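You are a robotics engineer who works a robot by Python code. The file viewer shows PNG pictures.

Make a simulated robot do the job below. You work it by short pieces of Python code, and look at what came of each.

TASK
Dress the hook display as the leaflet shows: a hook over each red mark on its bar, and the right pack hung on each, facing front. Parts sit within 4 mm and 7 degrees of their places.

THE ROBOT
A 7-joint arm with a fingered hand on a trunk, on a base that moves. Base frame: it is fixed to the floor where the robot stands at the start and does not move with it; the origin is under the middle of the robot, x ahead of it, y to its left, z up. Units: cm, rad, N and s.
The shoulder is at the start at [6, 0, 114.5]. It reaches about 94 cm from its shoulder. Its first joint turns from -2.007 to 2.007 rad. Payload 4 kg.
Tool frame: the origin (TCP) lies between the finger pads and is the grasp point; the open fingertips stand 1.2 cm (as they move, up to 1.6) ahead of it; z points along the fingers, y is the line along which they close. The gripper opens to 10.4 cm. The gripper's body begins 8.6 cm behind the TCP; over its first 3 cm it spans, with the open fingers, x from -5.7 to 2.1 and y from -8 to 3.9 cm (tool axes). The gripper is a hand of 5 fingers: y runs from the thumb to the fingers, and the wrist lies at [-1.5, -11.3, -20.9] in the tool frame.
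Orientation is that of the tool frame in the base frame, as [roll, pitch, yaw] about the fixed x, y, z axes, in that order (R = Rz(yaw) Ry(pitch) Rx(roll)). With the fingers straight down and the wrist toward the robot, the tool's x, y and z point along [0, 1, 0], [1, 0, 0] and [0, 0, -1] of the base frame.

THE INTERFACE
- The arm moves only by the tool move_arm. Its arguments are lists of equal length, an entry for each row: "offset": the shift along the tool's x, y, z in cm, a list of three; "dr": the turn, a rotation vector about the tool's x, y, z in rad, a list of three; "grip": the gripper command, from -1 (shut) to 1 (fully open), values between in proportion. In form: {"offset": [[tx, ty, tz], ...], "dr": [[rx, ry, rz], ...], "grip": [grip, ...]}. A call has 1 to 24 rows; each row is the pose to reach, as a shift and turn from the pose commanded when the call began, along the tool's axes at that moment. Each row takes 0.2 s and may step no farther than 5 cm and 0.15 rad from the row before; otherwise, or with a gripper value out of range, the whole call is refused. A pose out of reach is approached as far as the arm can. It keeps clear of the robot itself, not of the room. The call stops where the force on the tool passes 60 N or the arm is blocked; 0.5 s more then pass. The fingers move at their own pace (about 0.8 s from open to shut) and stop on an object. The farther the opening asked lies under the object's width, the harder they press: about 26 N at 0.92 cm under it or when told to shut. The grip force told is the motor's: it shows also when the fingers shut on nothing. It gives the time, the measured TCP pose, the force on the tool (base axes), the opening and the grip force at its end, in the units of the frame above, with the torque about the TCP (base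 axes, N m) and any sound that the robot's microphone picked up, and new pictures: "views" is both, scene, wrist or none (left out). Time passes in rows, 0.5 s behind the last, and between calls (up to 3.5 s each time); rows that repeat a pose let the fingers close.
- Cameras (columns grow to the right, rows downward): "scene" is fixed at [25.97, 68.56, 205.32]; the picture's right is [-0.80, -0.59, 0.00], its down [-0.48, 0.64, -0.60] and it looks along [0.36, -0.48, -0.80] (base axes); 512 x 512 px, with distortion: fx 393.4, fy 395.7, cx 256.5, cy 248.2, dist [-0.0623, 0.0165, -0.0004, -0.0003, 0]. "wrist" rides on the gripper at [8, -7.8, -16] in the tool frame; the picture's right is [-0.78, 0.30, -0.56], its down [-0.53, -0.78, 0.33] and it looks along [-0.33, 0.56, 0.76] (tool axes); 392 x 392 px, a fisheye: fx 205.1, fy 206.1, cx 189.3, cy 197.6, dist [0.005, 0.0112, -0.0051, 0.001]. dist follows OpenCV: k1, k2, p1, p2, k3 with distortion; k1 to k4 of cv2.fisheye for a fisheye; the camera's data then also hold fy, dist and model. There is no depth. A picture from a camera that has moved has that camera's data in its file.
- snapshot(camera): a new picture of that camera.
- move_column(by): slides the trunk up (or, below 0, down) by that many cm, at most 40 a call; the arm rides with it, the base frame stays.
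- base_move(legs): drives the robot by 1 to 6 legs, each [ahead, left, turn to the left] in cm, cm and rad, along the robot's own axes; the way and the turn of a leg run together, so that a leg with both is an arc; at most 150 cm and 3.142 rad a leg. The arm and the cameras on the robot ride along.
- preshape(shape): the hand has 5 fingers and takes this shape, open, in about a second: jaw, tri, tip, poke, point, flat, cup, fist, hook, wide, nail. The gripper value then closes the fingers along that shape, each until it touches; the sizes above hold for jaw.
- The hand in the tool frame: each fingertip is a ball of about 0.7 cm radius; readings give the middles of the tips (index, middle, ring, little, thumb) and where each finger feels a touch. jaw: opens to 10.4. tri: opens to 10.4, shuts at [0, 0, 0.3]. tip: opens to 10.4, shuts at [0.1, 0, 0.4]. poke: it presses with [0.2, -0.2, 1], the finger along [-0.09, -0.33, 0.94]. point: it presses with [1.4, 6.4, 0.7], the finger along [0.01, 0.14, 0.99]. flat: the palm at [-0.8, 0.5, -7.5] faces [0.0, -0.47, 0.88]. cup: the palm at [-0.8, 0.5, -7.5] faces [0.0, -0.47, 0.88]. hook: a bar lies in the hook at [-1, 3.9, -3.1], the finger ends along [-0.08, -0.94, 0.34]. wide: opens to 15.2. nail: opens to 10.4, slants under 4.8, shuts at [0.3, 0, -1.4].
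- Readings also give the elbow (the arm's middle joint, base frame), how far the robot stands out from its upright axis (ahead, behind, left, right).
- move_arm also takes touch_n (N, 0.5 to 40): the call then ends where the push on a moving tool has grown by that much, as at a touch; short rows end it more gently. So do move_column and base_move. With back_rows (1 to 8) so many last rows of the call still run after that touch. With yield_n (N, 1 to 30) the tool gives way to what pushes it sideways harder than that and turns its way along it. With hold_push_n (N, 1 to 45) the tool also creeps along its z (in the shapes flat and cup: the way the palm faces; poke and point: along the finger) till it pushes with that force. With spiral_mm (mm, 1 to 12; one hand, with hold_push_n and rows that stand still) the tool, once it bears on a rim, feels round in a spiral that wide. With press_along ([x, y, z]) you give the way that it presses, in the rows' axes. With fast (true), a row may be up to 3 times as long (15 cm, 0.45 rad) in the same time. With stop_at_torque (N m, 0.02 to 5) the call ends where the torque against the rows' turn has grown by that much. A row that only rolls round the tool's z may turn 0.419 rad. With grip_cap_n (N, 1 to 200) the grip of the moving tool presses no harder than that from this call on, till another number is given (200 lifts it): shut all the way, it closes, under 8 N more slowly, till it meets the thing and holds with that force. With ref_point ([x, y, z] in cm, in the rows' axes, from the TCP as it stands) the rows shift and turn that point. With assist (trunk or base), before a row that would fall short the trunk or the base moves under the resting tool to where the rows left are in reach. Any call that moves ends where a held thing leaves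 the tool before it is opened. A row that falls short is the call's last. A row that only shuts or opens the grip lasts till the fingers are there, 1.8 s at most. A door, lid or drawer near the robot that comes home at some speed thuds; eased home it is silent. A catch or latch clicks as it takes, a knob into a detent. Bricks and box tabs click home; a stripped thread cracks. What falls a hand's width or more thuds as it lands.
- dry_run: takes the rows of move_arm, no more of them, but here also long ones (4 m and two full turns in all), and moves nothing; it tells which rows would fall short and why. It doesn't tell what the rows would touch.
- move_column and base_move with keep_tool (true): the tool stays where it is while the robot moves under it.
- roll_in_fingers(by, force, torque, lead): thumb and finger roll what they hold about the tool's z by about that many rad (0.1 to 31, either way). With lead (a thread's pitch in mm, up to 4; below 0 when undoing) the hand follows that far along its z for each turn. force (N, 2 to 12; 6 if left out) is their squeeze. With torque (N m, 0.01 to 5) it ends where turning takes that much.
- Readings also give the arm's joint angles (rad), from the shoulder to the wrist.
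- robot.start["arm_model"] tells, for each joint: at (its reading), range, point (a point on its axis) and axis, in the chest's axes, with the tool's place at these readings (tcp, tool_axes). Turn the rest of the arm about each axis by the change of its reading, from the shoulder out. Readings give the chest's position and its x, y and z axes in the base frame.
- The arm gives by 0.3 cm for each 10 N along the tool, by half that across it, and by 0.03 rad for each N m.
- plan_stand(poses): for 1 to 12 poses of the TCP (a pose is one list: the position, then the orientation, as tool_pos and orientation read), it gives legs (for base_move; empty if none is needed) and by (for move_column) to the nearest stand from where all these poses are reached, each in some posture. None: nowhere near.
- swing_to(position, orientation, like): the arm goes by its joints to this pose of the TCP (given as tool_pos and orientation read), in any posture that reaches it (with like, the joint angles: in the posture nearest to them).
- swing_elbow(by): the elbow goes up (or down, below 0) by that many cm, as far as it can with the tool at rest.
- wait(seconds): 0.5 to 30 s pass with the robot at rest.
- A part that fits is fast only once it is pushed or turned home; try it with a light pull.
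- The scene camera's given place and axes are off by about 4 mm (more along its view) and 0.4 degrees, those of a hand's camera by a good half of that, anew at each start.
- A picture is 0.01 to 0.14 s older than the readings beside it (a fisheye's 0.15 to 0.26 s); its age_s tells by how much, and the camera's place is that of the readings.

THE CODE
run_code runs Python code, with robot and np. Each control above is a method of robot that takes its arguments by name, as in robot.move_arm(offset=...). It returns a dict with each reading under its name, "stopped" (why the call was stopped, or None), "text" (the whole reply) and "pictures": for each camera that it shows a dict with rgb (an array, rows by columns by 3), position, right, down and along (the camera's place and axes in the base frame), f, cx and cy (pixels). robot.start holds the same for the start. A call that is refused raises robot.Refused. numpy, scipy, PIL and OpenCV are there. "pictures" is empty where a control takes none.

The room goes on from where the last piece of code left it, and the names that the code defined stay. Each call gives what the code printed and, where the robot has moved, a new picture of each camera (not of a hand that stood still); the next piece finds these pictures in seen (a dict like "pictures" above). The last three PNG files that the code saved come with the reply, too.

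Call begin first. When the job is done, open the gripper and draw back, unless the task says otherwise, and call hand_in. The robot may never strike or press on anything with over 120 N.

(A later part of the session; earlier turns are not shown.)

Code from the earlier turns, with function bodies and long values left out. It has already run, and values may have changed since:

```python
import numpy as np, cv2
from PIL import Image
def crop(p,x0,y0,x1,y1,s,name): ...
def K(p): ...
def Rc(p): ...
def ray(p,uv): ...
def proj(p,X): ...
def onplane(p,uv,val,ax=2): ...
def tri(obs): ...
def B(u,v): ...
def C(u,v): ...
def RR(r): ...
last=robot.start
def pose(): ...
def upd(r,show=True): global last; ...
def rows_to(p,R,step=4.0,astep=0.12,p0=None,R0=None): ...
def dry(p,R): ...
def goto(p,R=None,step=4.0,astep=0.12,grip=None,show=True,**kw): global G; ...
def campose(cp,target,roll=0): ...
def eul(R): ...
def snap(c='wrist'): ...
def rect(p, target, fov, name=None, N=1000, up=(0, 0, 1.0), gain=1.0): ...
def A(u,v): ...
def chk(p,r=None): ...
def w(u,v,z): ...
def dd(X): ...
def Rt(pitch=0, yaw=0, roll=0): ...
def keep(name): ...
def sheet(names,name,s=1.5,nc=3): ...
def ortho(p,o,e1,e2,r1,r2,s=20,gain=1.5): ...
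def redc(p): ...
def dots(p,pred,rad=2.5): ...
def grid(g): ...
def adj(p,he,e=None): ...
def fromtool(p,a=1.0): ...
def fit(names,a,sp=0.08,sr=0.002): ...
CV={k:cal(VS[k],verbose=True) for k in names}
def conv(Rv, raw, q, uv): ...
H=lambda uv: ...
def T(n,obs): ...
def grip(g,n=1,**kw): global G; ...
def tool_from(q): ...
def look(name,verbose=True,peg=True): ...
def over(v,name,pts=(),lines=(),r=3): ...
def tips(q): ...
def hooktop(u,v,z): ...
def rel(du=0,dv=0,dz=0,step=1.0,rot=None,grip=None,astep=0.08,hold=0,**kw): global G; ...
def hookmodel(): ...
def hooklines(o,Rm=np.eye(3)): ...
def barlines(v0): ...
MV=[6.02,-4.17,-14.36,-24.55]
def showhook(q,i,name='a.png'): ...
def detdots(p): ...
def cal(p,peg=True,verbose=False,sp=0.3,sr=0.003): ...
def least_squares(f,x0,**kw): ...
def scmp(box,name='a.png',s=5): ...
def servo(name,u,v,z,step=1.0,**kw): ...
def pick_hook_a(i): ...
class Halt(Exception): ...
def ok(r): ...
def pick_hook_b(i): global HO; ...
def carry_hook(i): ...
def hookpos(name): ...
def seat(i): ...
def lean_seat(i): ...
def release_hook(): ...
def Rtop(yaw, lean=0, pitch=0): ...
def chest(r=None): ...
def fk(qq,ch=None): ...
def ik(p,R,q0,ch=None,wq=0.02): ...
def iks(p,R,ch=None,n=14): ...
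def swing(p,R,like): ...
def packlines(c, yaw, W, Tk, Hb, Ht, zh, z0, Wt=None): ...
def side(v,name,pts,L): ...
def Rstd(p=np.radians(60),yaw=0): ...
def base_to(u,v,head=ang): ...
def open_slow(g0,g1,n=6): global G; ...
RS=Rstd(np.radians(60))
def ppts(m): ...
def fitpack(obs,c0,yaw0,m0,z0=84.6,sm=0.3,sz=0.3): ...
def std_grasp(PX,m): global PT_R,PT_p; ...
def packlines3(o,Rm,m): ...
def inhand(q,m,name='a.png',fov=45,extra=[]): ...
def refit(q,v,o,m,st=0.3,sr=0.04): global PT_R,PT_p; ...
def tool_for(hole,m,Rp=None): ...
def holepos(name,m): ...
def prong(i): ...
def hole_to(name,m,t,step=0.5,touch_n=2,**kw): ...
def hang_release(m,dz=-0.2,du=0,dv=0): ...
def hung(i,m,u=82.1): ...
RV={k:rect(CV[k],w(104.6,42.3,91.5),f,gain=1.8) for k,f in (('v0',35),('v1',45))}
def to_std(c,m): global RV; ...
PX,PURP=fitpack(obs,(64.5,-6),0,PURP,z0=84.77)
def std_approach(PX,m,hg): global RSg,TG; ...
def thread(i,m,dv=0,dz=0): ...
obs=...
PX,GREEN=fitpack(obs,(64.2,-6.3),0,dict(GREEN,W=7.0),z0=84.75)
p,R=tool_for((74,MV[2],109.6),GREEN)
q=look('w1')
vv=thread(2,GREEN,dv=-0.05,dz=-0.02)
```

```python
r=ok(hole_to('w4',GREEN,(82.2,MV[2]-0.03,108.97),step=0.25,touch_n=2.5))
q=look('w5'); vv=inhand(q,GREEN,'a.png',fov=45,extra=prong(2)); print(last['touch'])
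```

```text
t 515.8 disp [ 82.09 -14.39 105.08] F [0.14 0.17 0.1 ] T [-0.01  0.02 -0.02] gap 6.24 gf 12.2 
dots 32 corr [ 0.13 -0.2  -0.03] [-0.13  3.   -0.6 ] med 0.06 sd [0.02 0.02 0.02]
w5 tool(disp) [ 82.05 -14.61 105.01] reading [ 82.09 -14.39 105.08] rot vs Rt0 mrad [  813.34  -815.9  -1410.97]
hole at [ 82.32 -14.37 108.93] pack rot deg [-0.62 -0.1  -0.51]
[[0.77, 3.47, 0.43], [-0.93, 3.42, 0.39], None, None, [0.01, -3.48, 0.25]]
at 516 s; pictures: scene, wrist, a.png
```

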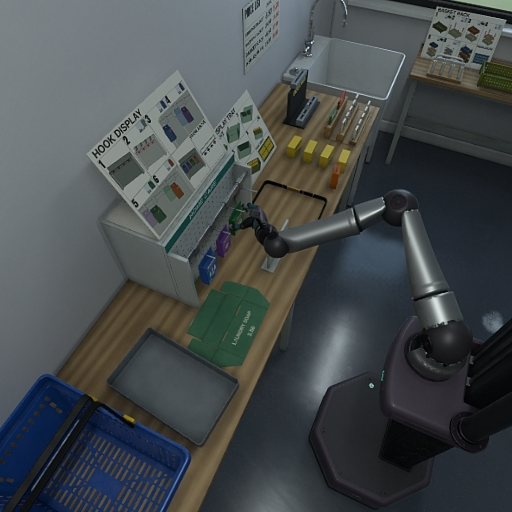

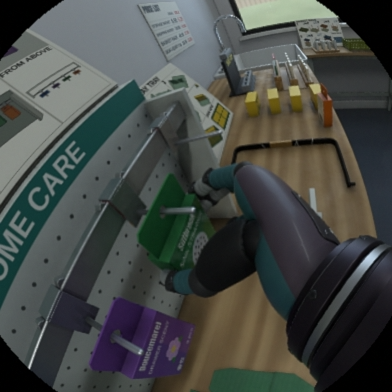

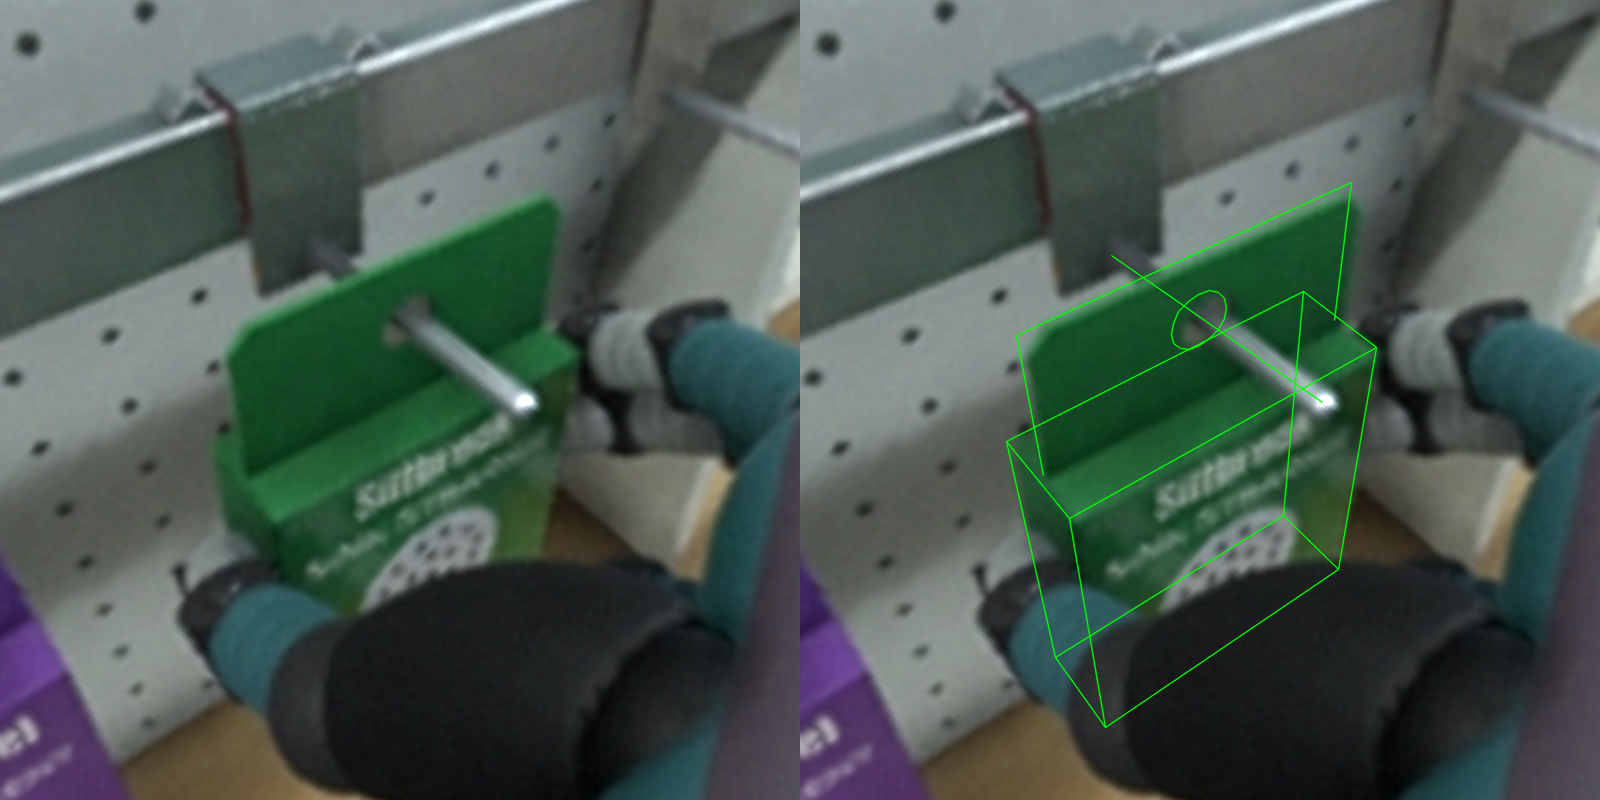

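```python
hang_release(GREEN,dz=-0.25,du=-0.03,dv=0.0)
side(rect(CV['x1'],w(82,MV[2]+3,105),60,gain=1.8,N=800),'a.png',(),hung(1,PURP)+prong(2)+hung(2,GREEN))
ro=rect(CV['x1'],w(62,-64,90),30,'b.png',gain=1.8,N=800)
```

```text
t 517.1 disp [ 82.06 -14.34 104.99] F [0.21 0.98 0.3 ] T [0.   0.01 0.03] gap 6.44 gf 5.1 
t 518.9 pos [83.25, 3.03, 105.01] ori [3.138, -1.048, 0.214] F [0.1, 0.5, -0.9] gap 8.41 gf 0.0  
None
t 520.4 pos [83.25, 3.03, 105.01] ori [3.138, -1.048, 0.214] F [-0.4, -0.1, -0.4] gap 8.42 gf 0.1  
dots 30 corr [ 0.2  -0.22 -0.21] [ 0.32  2.84 -1.96] med 0.06 sd [0.02 0.03 0.02]
x0 tool(disp) [ 82.15 -14.58 104.79] reading [ 82.06 -14.34 105.01] rot vs Rt0 mrad [  813.3   -817.05 -1411.41]
t 524.1 disp [ 75.03 -14.28 104.81] F [ 0.35 -0.28  0.6 ] T [-0.01 -0.01 -0.01] gap 8.42 gf 0.2 
dots 49 corr [ 0.09 -0.3  -0.15] [0.71 3.04 0.37] med 0.07 sd [0.02 0.02 0.02]
x1 tool(disp) [ 75.14 -14.57 104.64] reading [ 75.03 -14.28 104.81] rot vs Rt0 mrad [  814.31  -815.7  -1410.63]
at 524 s; pictures: scene, wrist, a.png, b.png
```

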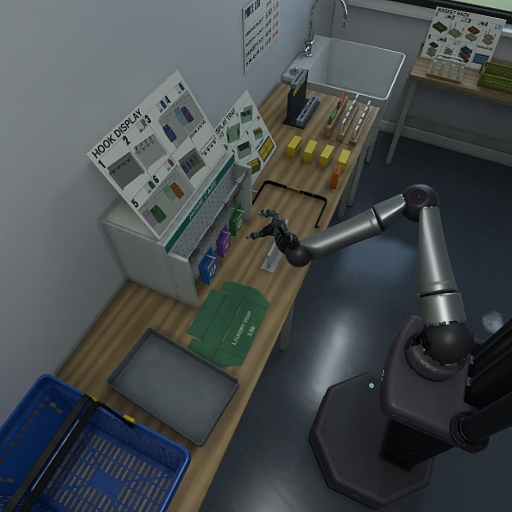

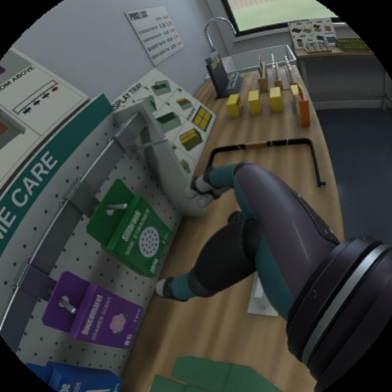

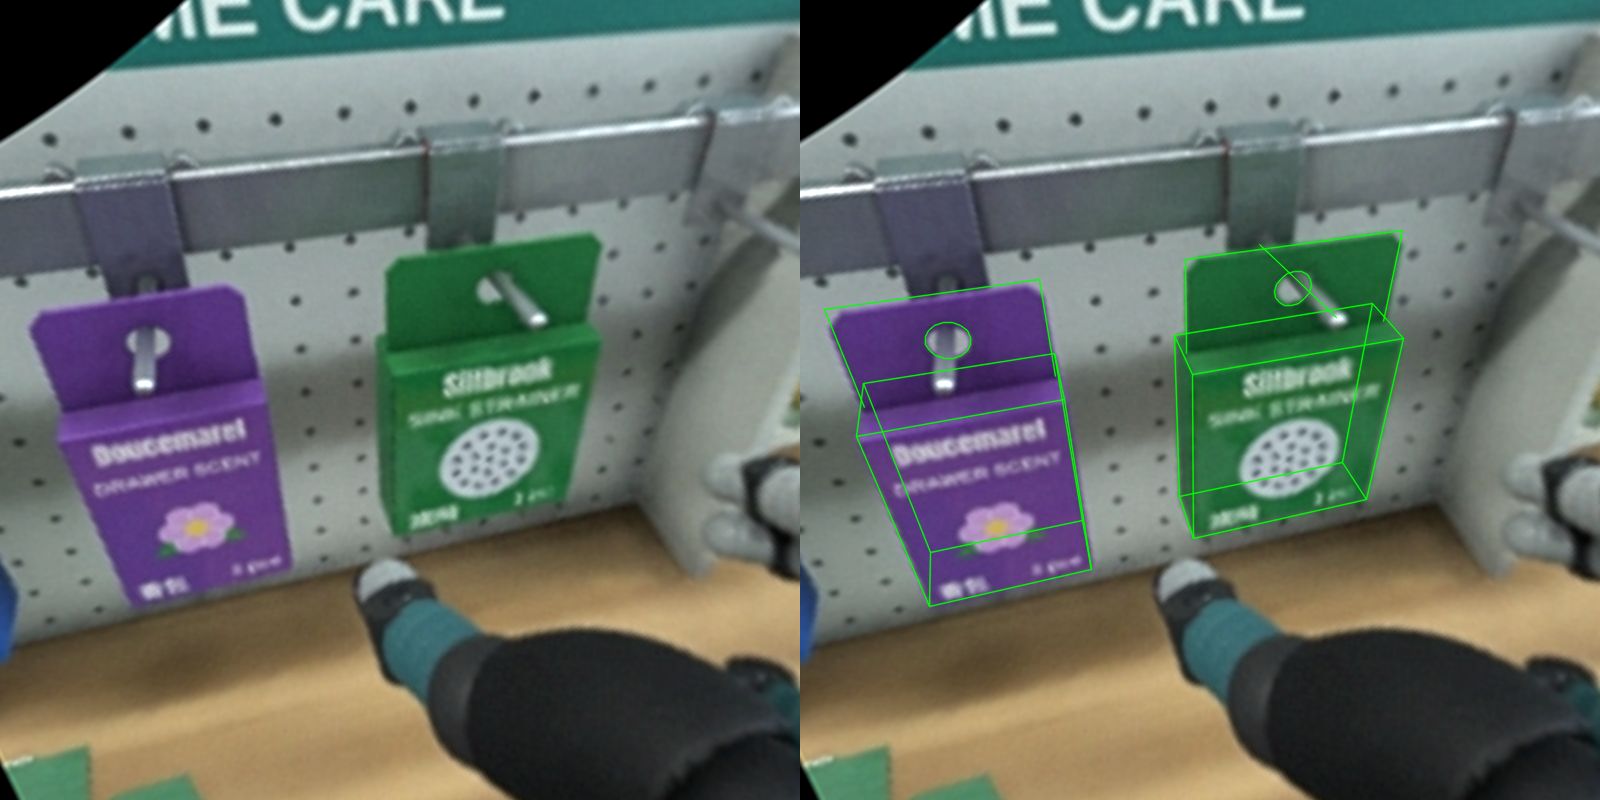

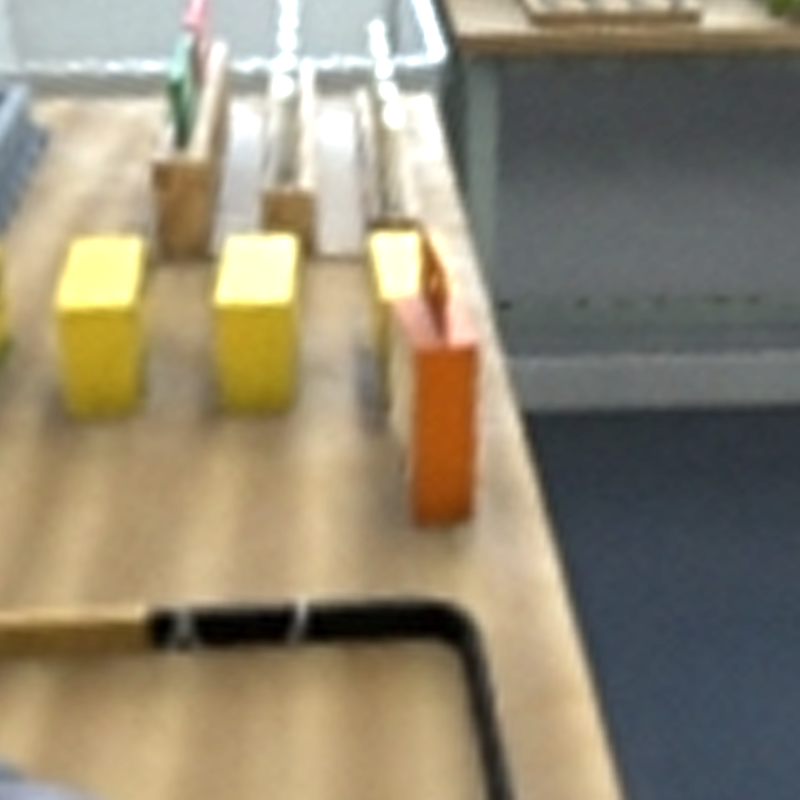

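```python
ok(goto(w(60,-12,108),Rstd(np.radians(50))))
ok(base_to(2,-42))
ok(goto(w(56,-68,106),Rstd(np.radians(35)))); look('o1',peg=False); print(last['joint angles'])
ok(goto(w(50,-63,97),RS)); look('o2',peg=False); print(last['joint angles'])
RV={k:rect(CV[k],w(60,-64,91),50,n+'.png',gain=1.8) for k,n in zip(['o1','o2'],'ab')}
```

```text
t 525.5 pos [60.85, 0.93, 107.94] ori [3.138, -0.875, 0.212] F [0.1, 0.0, 0.3] gap 8.42 gf 0.1  
t 528.9 pos [66.25, -48.91, 108.08] ori [3.137, -0.872, 0.231] F [-0.1, 0.4, -0.3] gap 8.42 gf 0.0  
base [  2.03 -42.08] 0.218 tool [ 54.63 -61.62 108.08]
t 530.0 pos [69.02, -54.99, 105.92] ori [-3.136, -0.613, 0.206] F [0.7, -0.7, 1.3] gap 8.42 gf 0.0  
o1 tool(disp) [ 56.05 -68.13 105.88] reading [ 56.08 -68.14 105.92] rot vs Rt0 mrad [  482.38  -477.82 -1519.59]
[1.353, 0.901, 1.267, 2.007, 1.147, -1.086, -0.452]
t 531.3 pos [61.93, -51.14, 96.9] ori [3.129, -1.043, 0.216] F [0.2, 0.0, 0.7] gap 8.42 gf 0.1  
o2 tool(disp) [ 49.89 -62.93  96.9 ] reading [ 49.94 -62.9   96.9 ] rot vs Rt0 mrad [  805.81  -817.51 -1415.25]
[1.356, 1.292, 0.953, 2.354, 0.171, -1.449, 0.293]
at 531 s; pictures: scene, wrist, a.png, b.png
```

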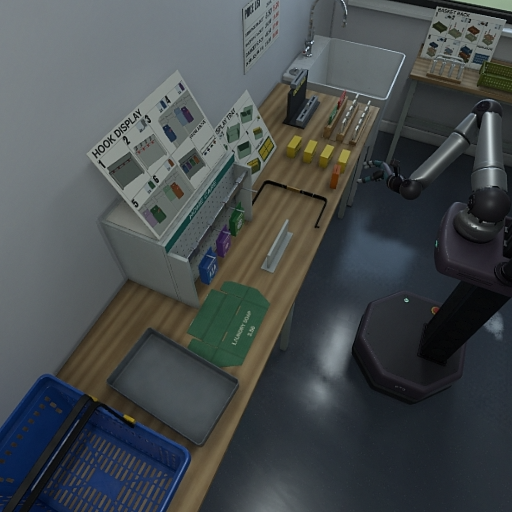

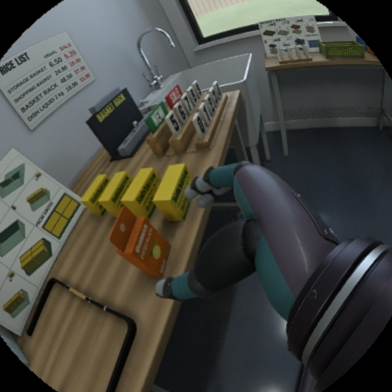

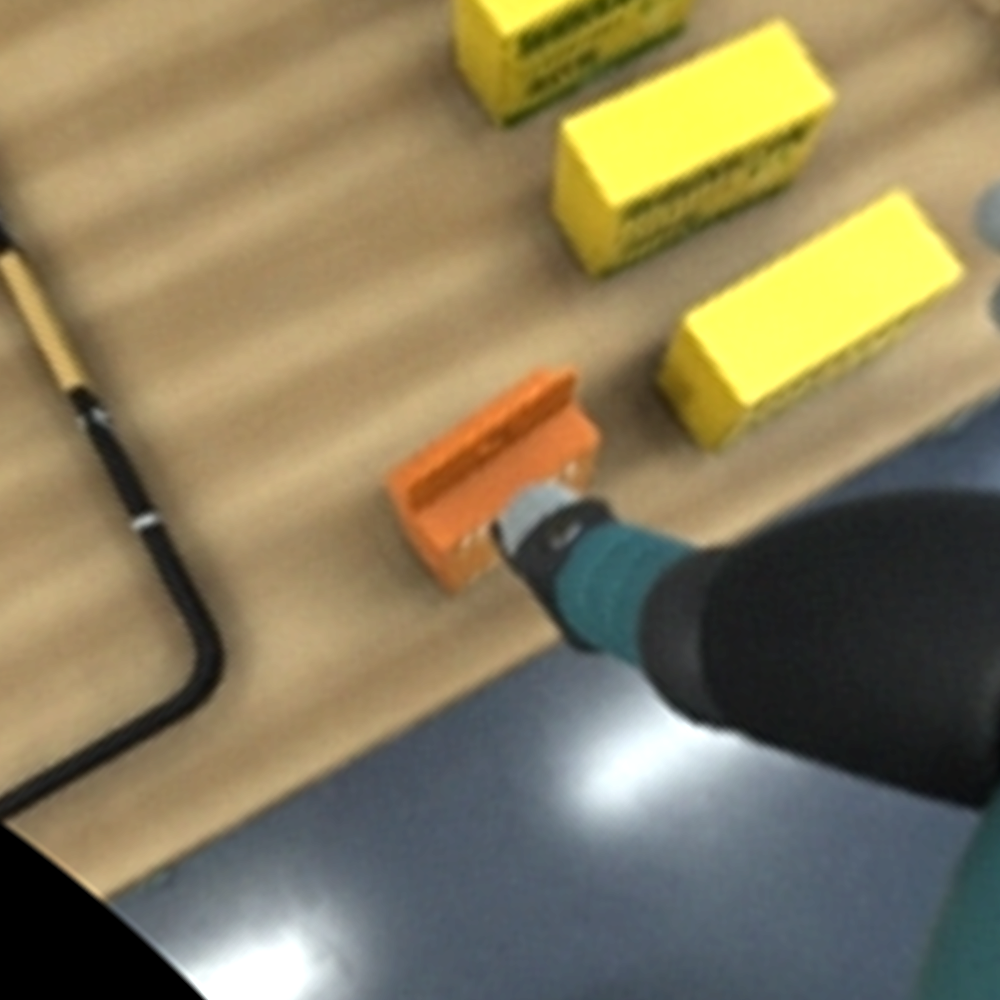

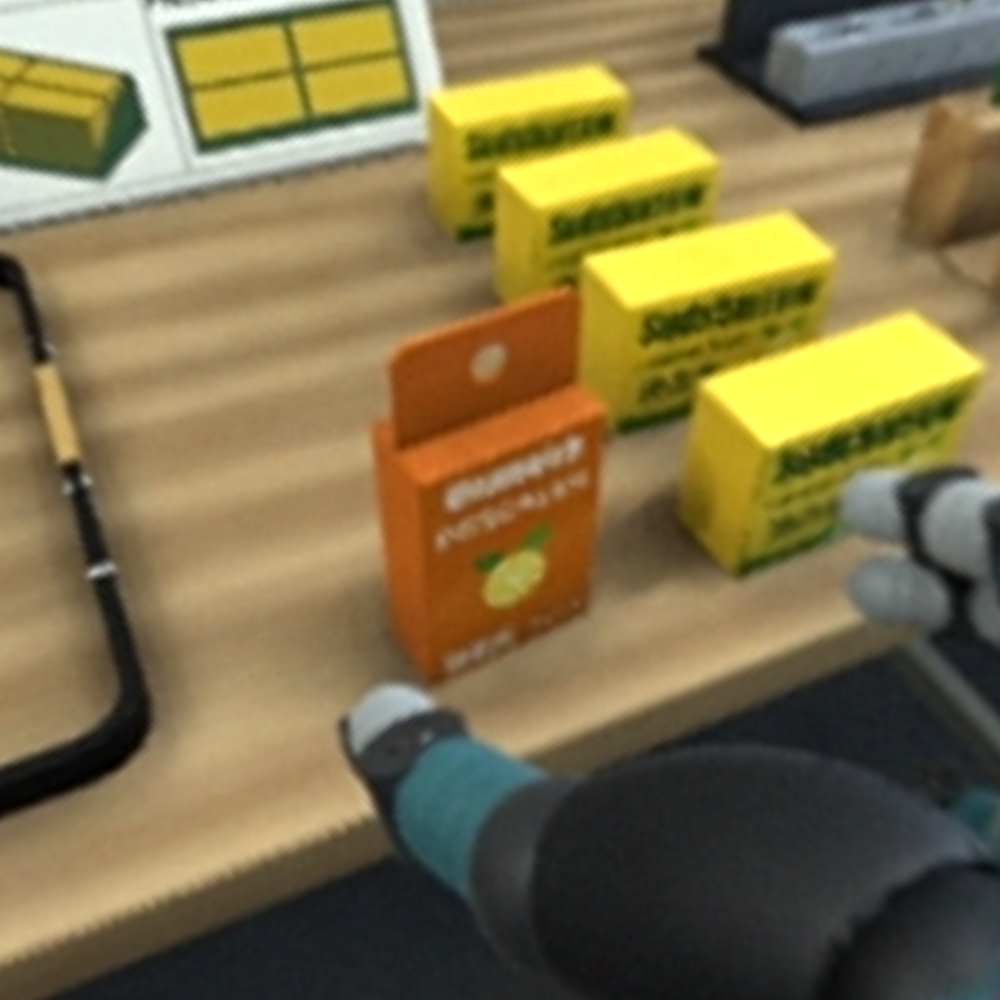

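```python
ORAN=dict(W=5.9,Tk=2.8,Hb=8.8,Ht=12.05,zh=10.6,Wt=5.65)
obs=[(RV['o1'],dict(hole=(492,444),tabR=(577,368),topFL=(440,552),topFR=(602,436),topBL=(386,477),botFL=(452,592),rootL=(413,513),rootR=(572,402))),
     (RV['o2'],dict(hole=(489,362),tabL=(388,352),tabR=(579,283),topFL=(418,486),topFR=(607,408),topBL=(372,428),botFR=(590,609),botFL=(432,688),rootL=(399,451),rootR=(576,382)))]
PX,ORAN=fitpack(obs,(60,-64),0.1,ORAN,z0=85,sm=0.3,sz=0.4)
T('yellow top FL',[(RV['o1'],(746,406)),(RV['o2'],(771,447))]); T('yellow top BL',[(RV['o1'],(683,315)),(RV['o2'],(699,381))]); T('yellow bot FL',[(RV['o1'],(711,452)),(RV['o2'],(738,578))])
Image.fromarray(np.hstack([over(RV[k],None,(),packlines(PX[:2],PX[3],z0=PX[2],**ORAN))[200:800,200:800] for k in RV])).save('a.png')
```

```text
centre [ 60.74 -64.1   84.85] yaw deg 7.0 {'W': 5.87, 'Tk': 2.71, 'Hb': 8.62, 'Ht': 11.83, 'zh': 10.41, 'Wt': 5.7} res px 4.7
yellow top FL [ 58.83 -72.46  90.84] [0.12 0.13]
yellow top BL [ 62.53 -72.3   90.83] [1.2  1.22]
yellow bot FL [ 58.99 -72.54  84.81] [1.17 1.29]
at 531 s; pictures: a.png
```

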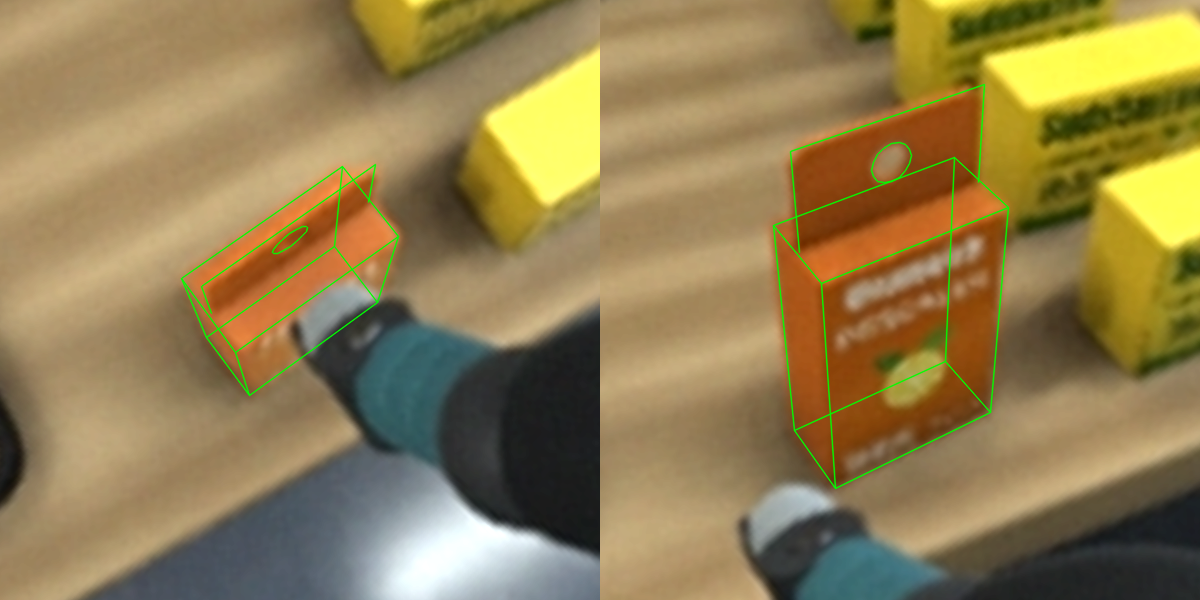

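```python
_look=look; PEG=False
def look(name,verbose=True,peg=True): return _look(name,verbose,peg and PEG)
RSg=Rstd(np.radians(60),PX[3]); zt=dd(RSg[:,2]); TG=np.array([PX[0],PX[1],PX[2]+6.2])-0.3*zt+dd(RSg@[0.05,0.2,0])
grip((ORAN['W']+2.0)/5.2-1,grip_cap_n=6)
look('u0'); ok(servo('u0',*(TG-4*zt),R=RSg,step=1.5,touch_n=3))
q=look('u1'); vv=rect(q,w(PX[0],PX[1],92),50,gain=1.7,N=800); side(vv,'a.png',tips(q),packlines(PX[:2],PX[3],z0=PX[2],**ORAN))
```

```text
t 532.4 pos [61.93, -51.14, 96.93] ori [3.129, -1.043, 0.217] F [0.1, -0.1, 0.3] gap 8.02 gf 0.1  
u0 tool(disp) [ 49.89 -62.93  96.93] reading [ 49.94 -62.9   96.93] rot vs Rt0 mrad [  805.63  -816.8  -1414.68]
t 536.4 disp [ 56.95 -64.73  93.24] F [-0.84 -1.05 -0.2 ] T [-0.01 -0.01 -0.02] gap 8.07 gf 0.0 
u1 tool(disp) [ 56.96 -64.78  93.3 ] reading [ 56.95 -64.73  93.24] rot vs Rt0 mrad [  853.97  -753.78 -1306.27]
at 536 s; pictures: scene, wrist, a.png
```

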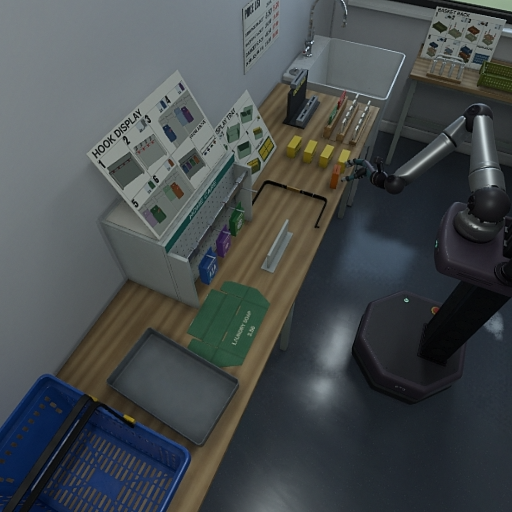

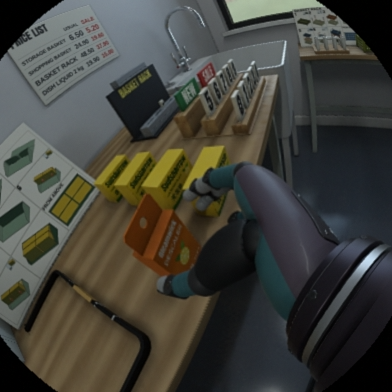

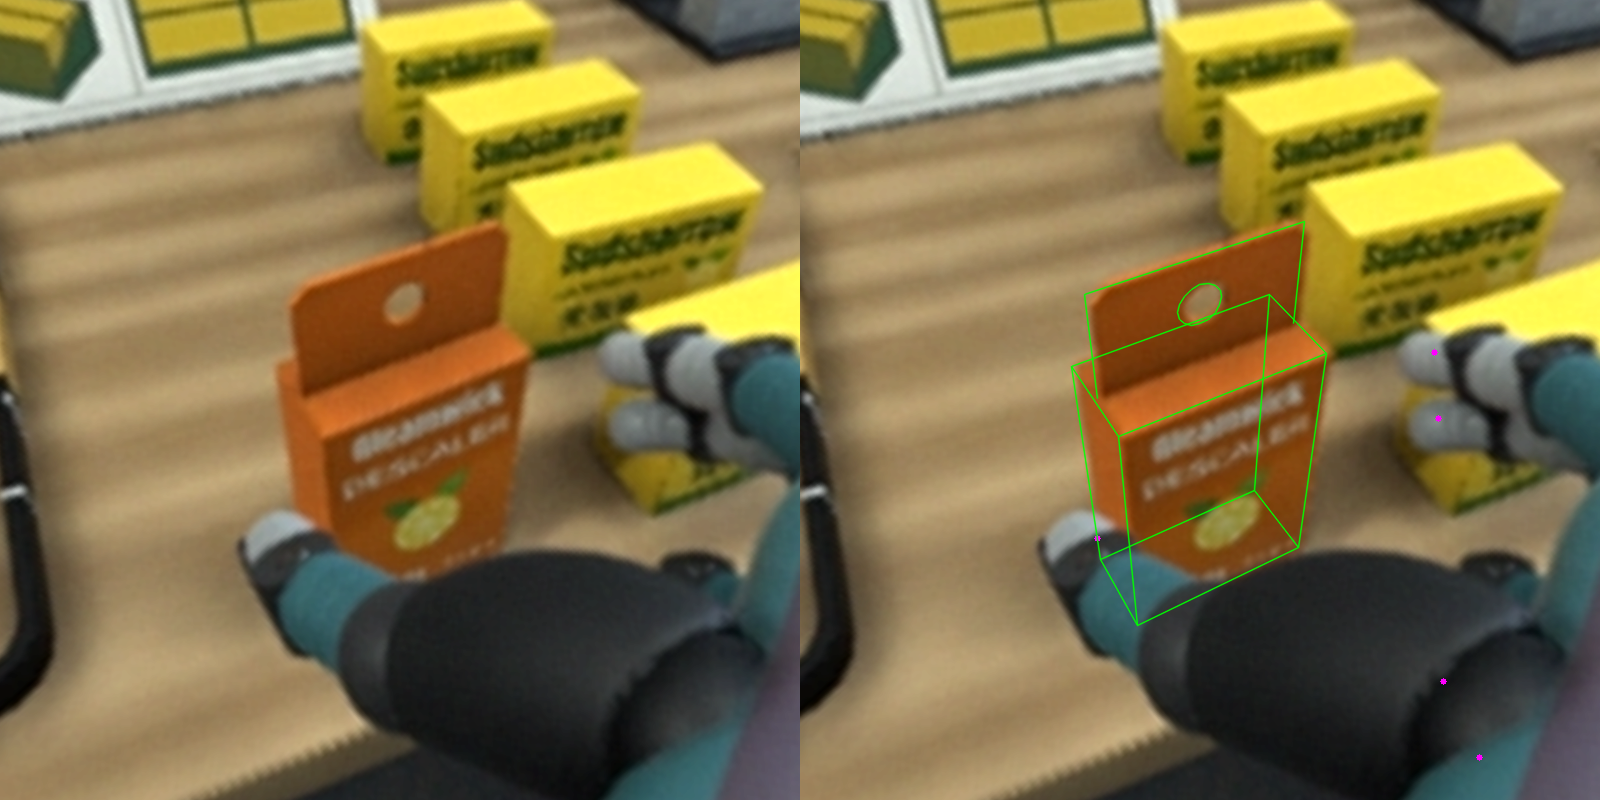

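```python
o=dict(hole=(404,302),tabL=(290,292),tabR=(508,217),topFL=(322,437),topFR=(532,351),topBL=(276,369),rootL=(302,397),rootR=(499,321))
PX,_m=fitpack([(vv,o)],PX[:2],PX[3],ORAN,z0=84.9,sm=0.03,sz=0.15)
RSg=Rstd(np.radians(60),PX[3]); zt=dd(RSg[:,2]); TG=np.array([PX[0],PX[1],PX[2]+6.2])-0.35*zt+dd(RSg@[0.05,0.2,0])
ok(servo('u1',*TG,R=RSg,step=0.6,touch_n=2.5)); print(last.get('touch'),TG)
q=look('u2'); vv=rect(q,w(PX[0],PX[1],92),55,gain=1.7,N=800); side(vv,'a.png',tips(q),packlines(PX[:2],PX[3],z0=PX[2],**ORAN))
```

```text
centre [ 60.64 -64.18  84.95] yaw deg 7.7 {'W': 5.87, 'Tk': 2.71, 'Hb': 8.62, 'Ht': 11.83, 'zh': 10.41, 'Wt': 5.7} res px 3.5
t 538.4 disp [ 60.66 -64.38  91.15] F [-0.24 -0.15 -0.3 ] T [ 0.01 -0.01 -0.01] gap 8.07 gf 0.0 
None [ 60.4  -64.42  91.37]
u2 tool(disp) [ 60.6  -64.43  91.16] reading [ 60.66 -64.38  91.15] rot vs Rt0 mrad [  853.    -750.78 -1287.62]
at 538 s; pictures: scene, wrist, a.png
```

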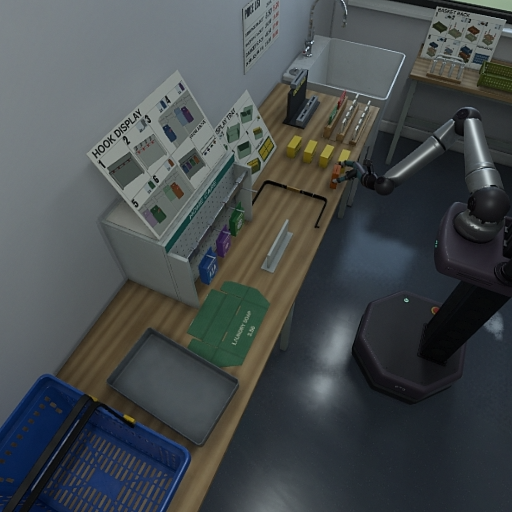

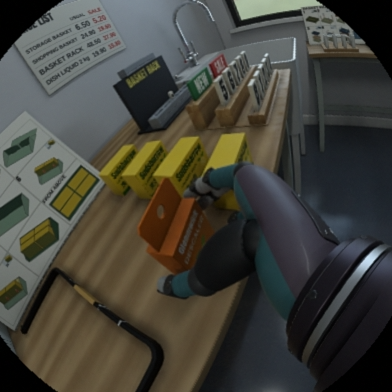

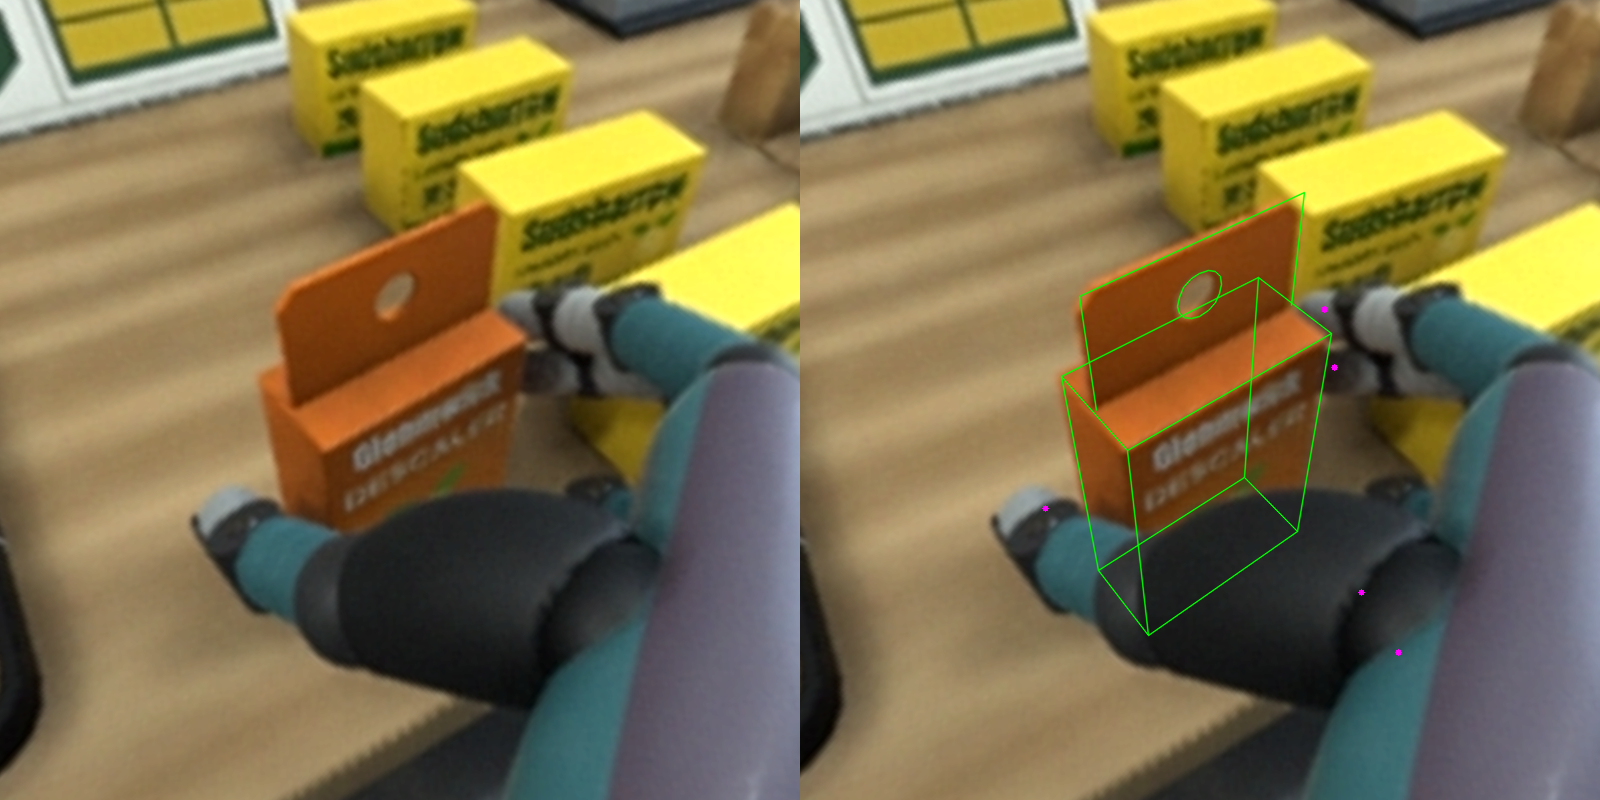

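```python
ok(rel(-0.1,0.05,0.05,hold=1))
PX[:2]+=np.array([0.03,0.13])
v=std_grasp(PX,ORAN)
assert sum(t is not None for t in last['touch'])>=3
ok(rel(0,2,11,step=2.5))
p,R=tool_for((61,-62,109.4),ORAN); ok(goto(p,R,step=3))
ok(base_to(8,-3)); print(last['touch'])
PEG=True
p,R=tool_for((74,MV[3],109.6),ORAN); ok(goto(p,R,step=3)); print(last['joint angles'],last['touch'])
q=look('w1'); vv=inhand(q,ORAN,'a.png',extra=prong(3))
```

```text
t 539.1 disp [ 60.43 -64.26  91.41] F [-0.53 -0.09 -0.2 ] T [ 0.01 -0.03  0.02] gap 8.07 gf 0.0 
t 541.0 pos [72.5, -50.31, 91.38] ori [3.129, -1.049, 0.357] F [0.7, -0.2, 0.7] gap 5.6 gf 6.3  
[[0.89, 2.55, 0.46], None, None, None, [-0.06, -3.2, 0.33]]
t 541.9 disp [ 60.46 -64.28  91.37] F [ 0.17 -0.14  0.4 ] T [-0.02  0.01 -0.03] gap 5.09 gf 12.2 
[[0.95, 2.63, 0.36], [-0.74, 2.58, 0.46], None, None, [0.04, -3.14, 0.28]]
u3 tool(disp) [ 60.4  -64.36  91.31] reading [ 60.46 -64.28  91.37] rot vs Rt0 mrad [  853.18  -749.82 -1288.61]
t 543.7 disp [ 60.4  -64.24  94.35] F [-0.09  1.04 -0.5 ] T [-0.02  0.01 -0.01] gap 5.08 gf 12.0 
[[0.83, 2.62, 0.42], [-0.94, 2.63, 0.39], None, None, [-0.02, -3.06, 0.28]]
u4 tool(disp) [ 60.3  -64.37  94.36] reading [ 60.4  -64.24  94.35] rot vs Rt0 mrad [  852.68  -750.57 -1288.12]
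hole at [ 60.57 -64.06  98.41] pack rot deg [-0.05 -0.01  7.71]
t 545.2 disp [ 60.4  -62.34 105.3 ] F [-0.11  0.43 -0.6 ] T [ 0.01  0.03 -0.01] gap 5.07 gf 12.3 
t 546.1 pos [72.23, -48.49, 105.5] ori [3.134, -1.049, 0.22] F [-0.5, -0.6, -1.0] gap 5.0 gf 12.1  
t 548.9 pos [69.91, -9.32, 105.43] ori [3.138, -1.05, 0.213] F [-0.6, 0.2, -0.8] gap 4.99 gf 12.1  
base [ 7.86 -3.51] 0.214 tool [ 66.44 -23.65 105.43]
[[0.8, 2.56, 0.42], [-0.86, 2.6, 0.39], None, None, [-0.05, -3.05, 0.34]]
t 550.0 pos [77.32, -8.72, 105.67] ori [3.137, -1.047, 0.212] F [-0.7, -0.1, -0.9] gap 4.99 gf 12.5  
[1.056, 1.134, 1.133, 1.862, 0.609, -1.183, 0.077] [[0.81, 2.55, 0.41], [-0.94, 2.62, 0.37], None, None, [-0.03, -3.14, 0.33]]
dots 48 corr [-0.07 -0.39 -0.17] [ 1.05  4.92 -0.59] med 0.04 sd [0.03 0.03 0.03]
w1 tool(disp) [ 73.63 -25.02 105.38] reading [ 73.82 -24.61 105.67] rot vs Rt0 mrad [  811.    -813.27 -1414.86]
hole at [ 73.97 -24.77 109.42] pack rot deg [ 0.23  0.34 -0.22]
at 550 s; pictures: scene, wrist, a.png
```

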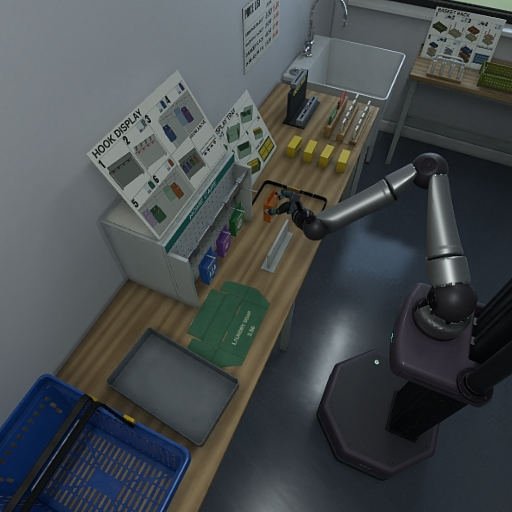

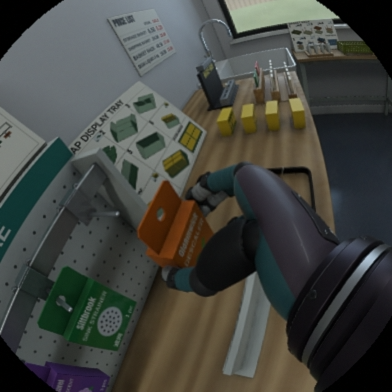

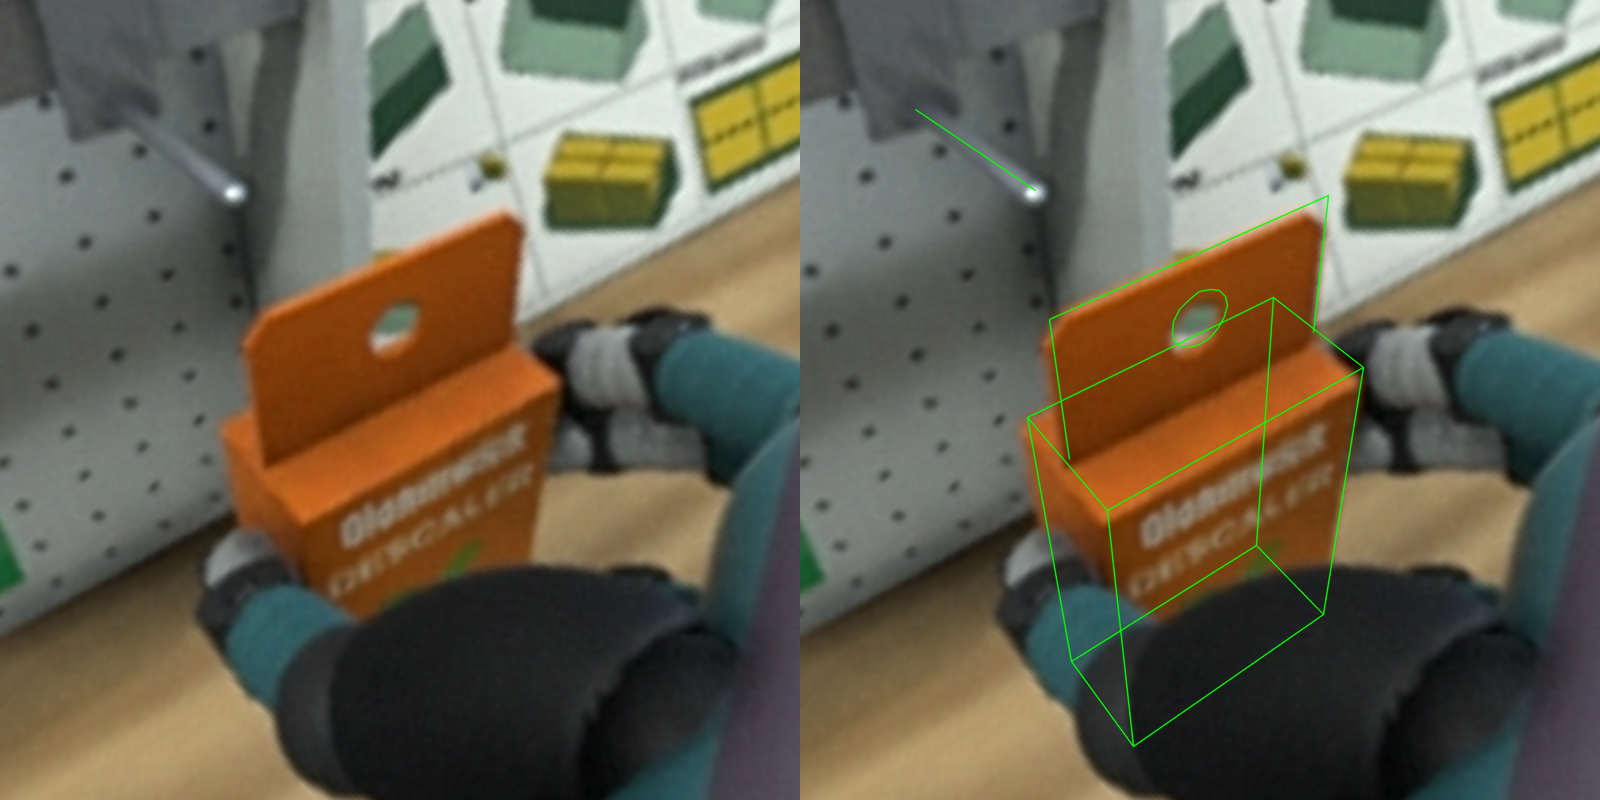

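```python
refit(CV['w1'],vv,dict(hole=(394,329),tabL=(243,330),tabR=(525,206),topFL=(303,524),topFR=(561,380),topBL=(220,430),rootL=(266,468),rootR=(513,342)),ORAN)
print(holepos('w1',ORAN)-dd(tool_from(CV['w1'])[0]))
ok(hole_to('w1',ORAN,(77.3,MV[3],109.5),step=1)); look('w2'); print(holepos('w2',ORAN))
ok(hole_to('w2',ORAN,(78.4,MV[3],109.45),step=0.3)); q=look('w3'); inhand(q,ORAN,'b.png',fov=25,extra=prong(3));
```

```text
shift [-0.13  0.21 -0.06] [ 0.12  0.07 -0.1 ] max res 1.8454108960116666
[0.22 0.45 3.99]
t 552.0 disp [ 77.08 -24.77 105.68] F [ 0.26  0.25 -0.1 ] T [-0.02  0.06  0.  ] gap 4.99 gf 12.3 
dots 44 corr [ 0.21 -0.4  -0.09] [ 1.76  4.76 -0.99] med 0.05 sd [0.03 0.03 0.02]
w2 tool(disp) [ 77.11 -25.2  105.57] reading [ 77.08 -24.77 105.68] rot vs Rt0 mrad [  811.27  -814.07 -1414.49]
[ 77.33 -24.76 109.56]
t 553.3 disp [ 78.14 -24.47 105.6 ] F [ 0.04 -0.31 -0.5 ] T [ 0.04  0.02 -0.03] gap 4.99 gf 11.5 
dots 40 corr [ 0.24 -0.33 -0.08] [ 0.29  3.98 -1.12] med 0.04 sd [0.02 0.03 0.02]
w3 tool(disp) [ 78.25 -24.88 105.45] reading [ 78.14 -24.47 105.6 ] rot vs Rt0 mrad [  810.89  -815.54 -1414.29]
hole at [ 78.46 -24.42 109.44] pack rot deg [ 0.27  0.33 -0.35]
at 553 s; pictures: scene, wrist, b.png
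```

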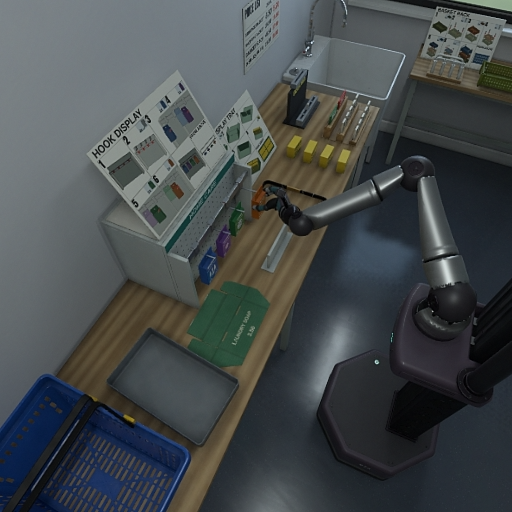

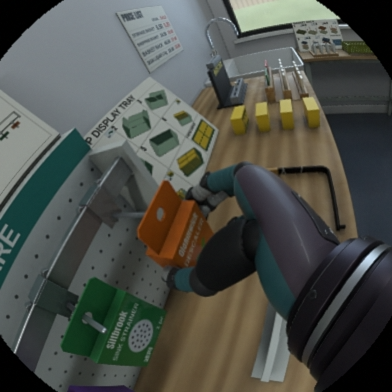

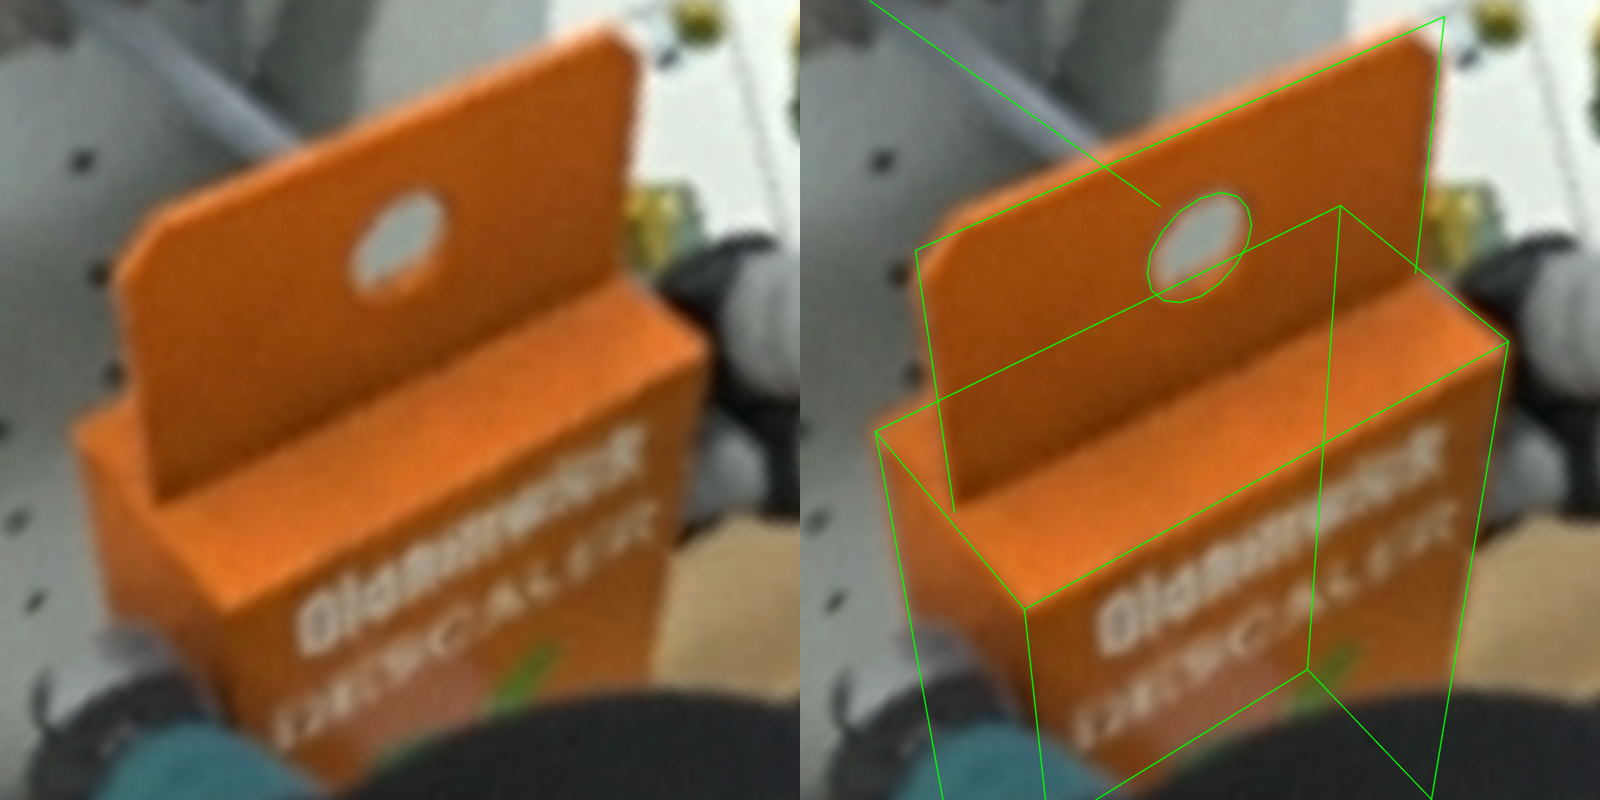

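```python
r=hole_to('w3',ORAN,(79.8,MV[3],109.3),step=0.15,touch_n=2)
q=look('w4'); inhand(q,ORAN,'a.png',fov=25,extra=prong(3));
```

```text
t 555.8 disp [ 79.55 -24.55 105.52] F [-0.69 -0.36 -1.2 ] T [0.   0.   0.06] gap 4.99 gf 12.1 
dots 40 corr [ 0.15 -0.31 -0.1 ] [-0.62  3.75 -1.3 ] med 0.06 sd [0.02 0.02 0.02]
w4 tool(disp) [ 79.59 -24.85 105.32] reading [ 79.55 -24.55 105.52] rot vs Rt0 mrad [  811.42  -814.96 -1414.  ]
hole at [ 79.8  -24.4  109.31] pack rot deg [ 0.29  0.33 -0.32]
at 556 s; pictures: scene, wrist, a.png
```

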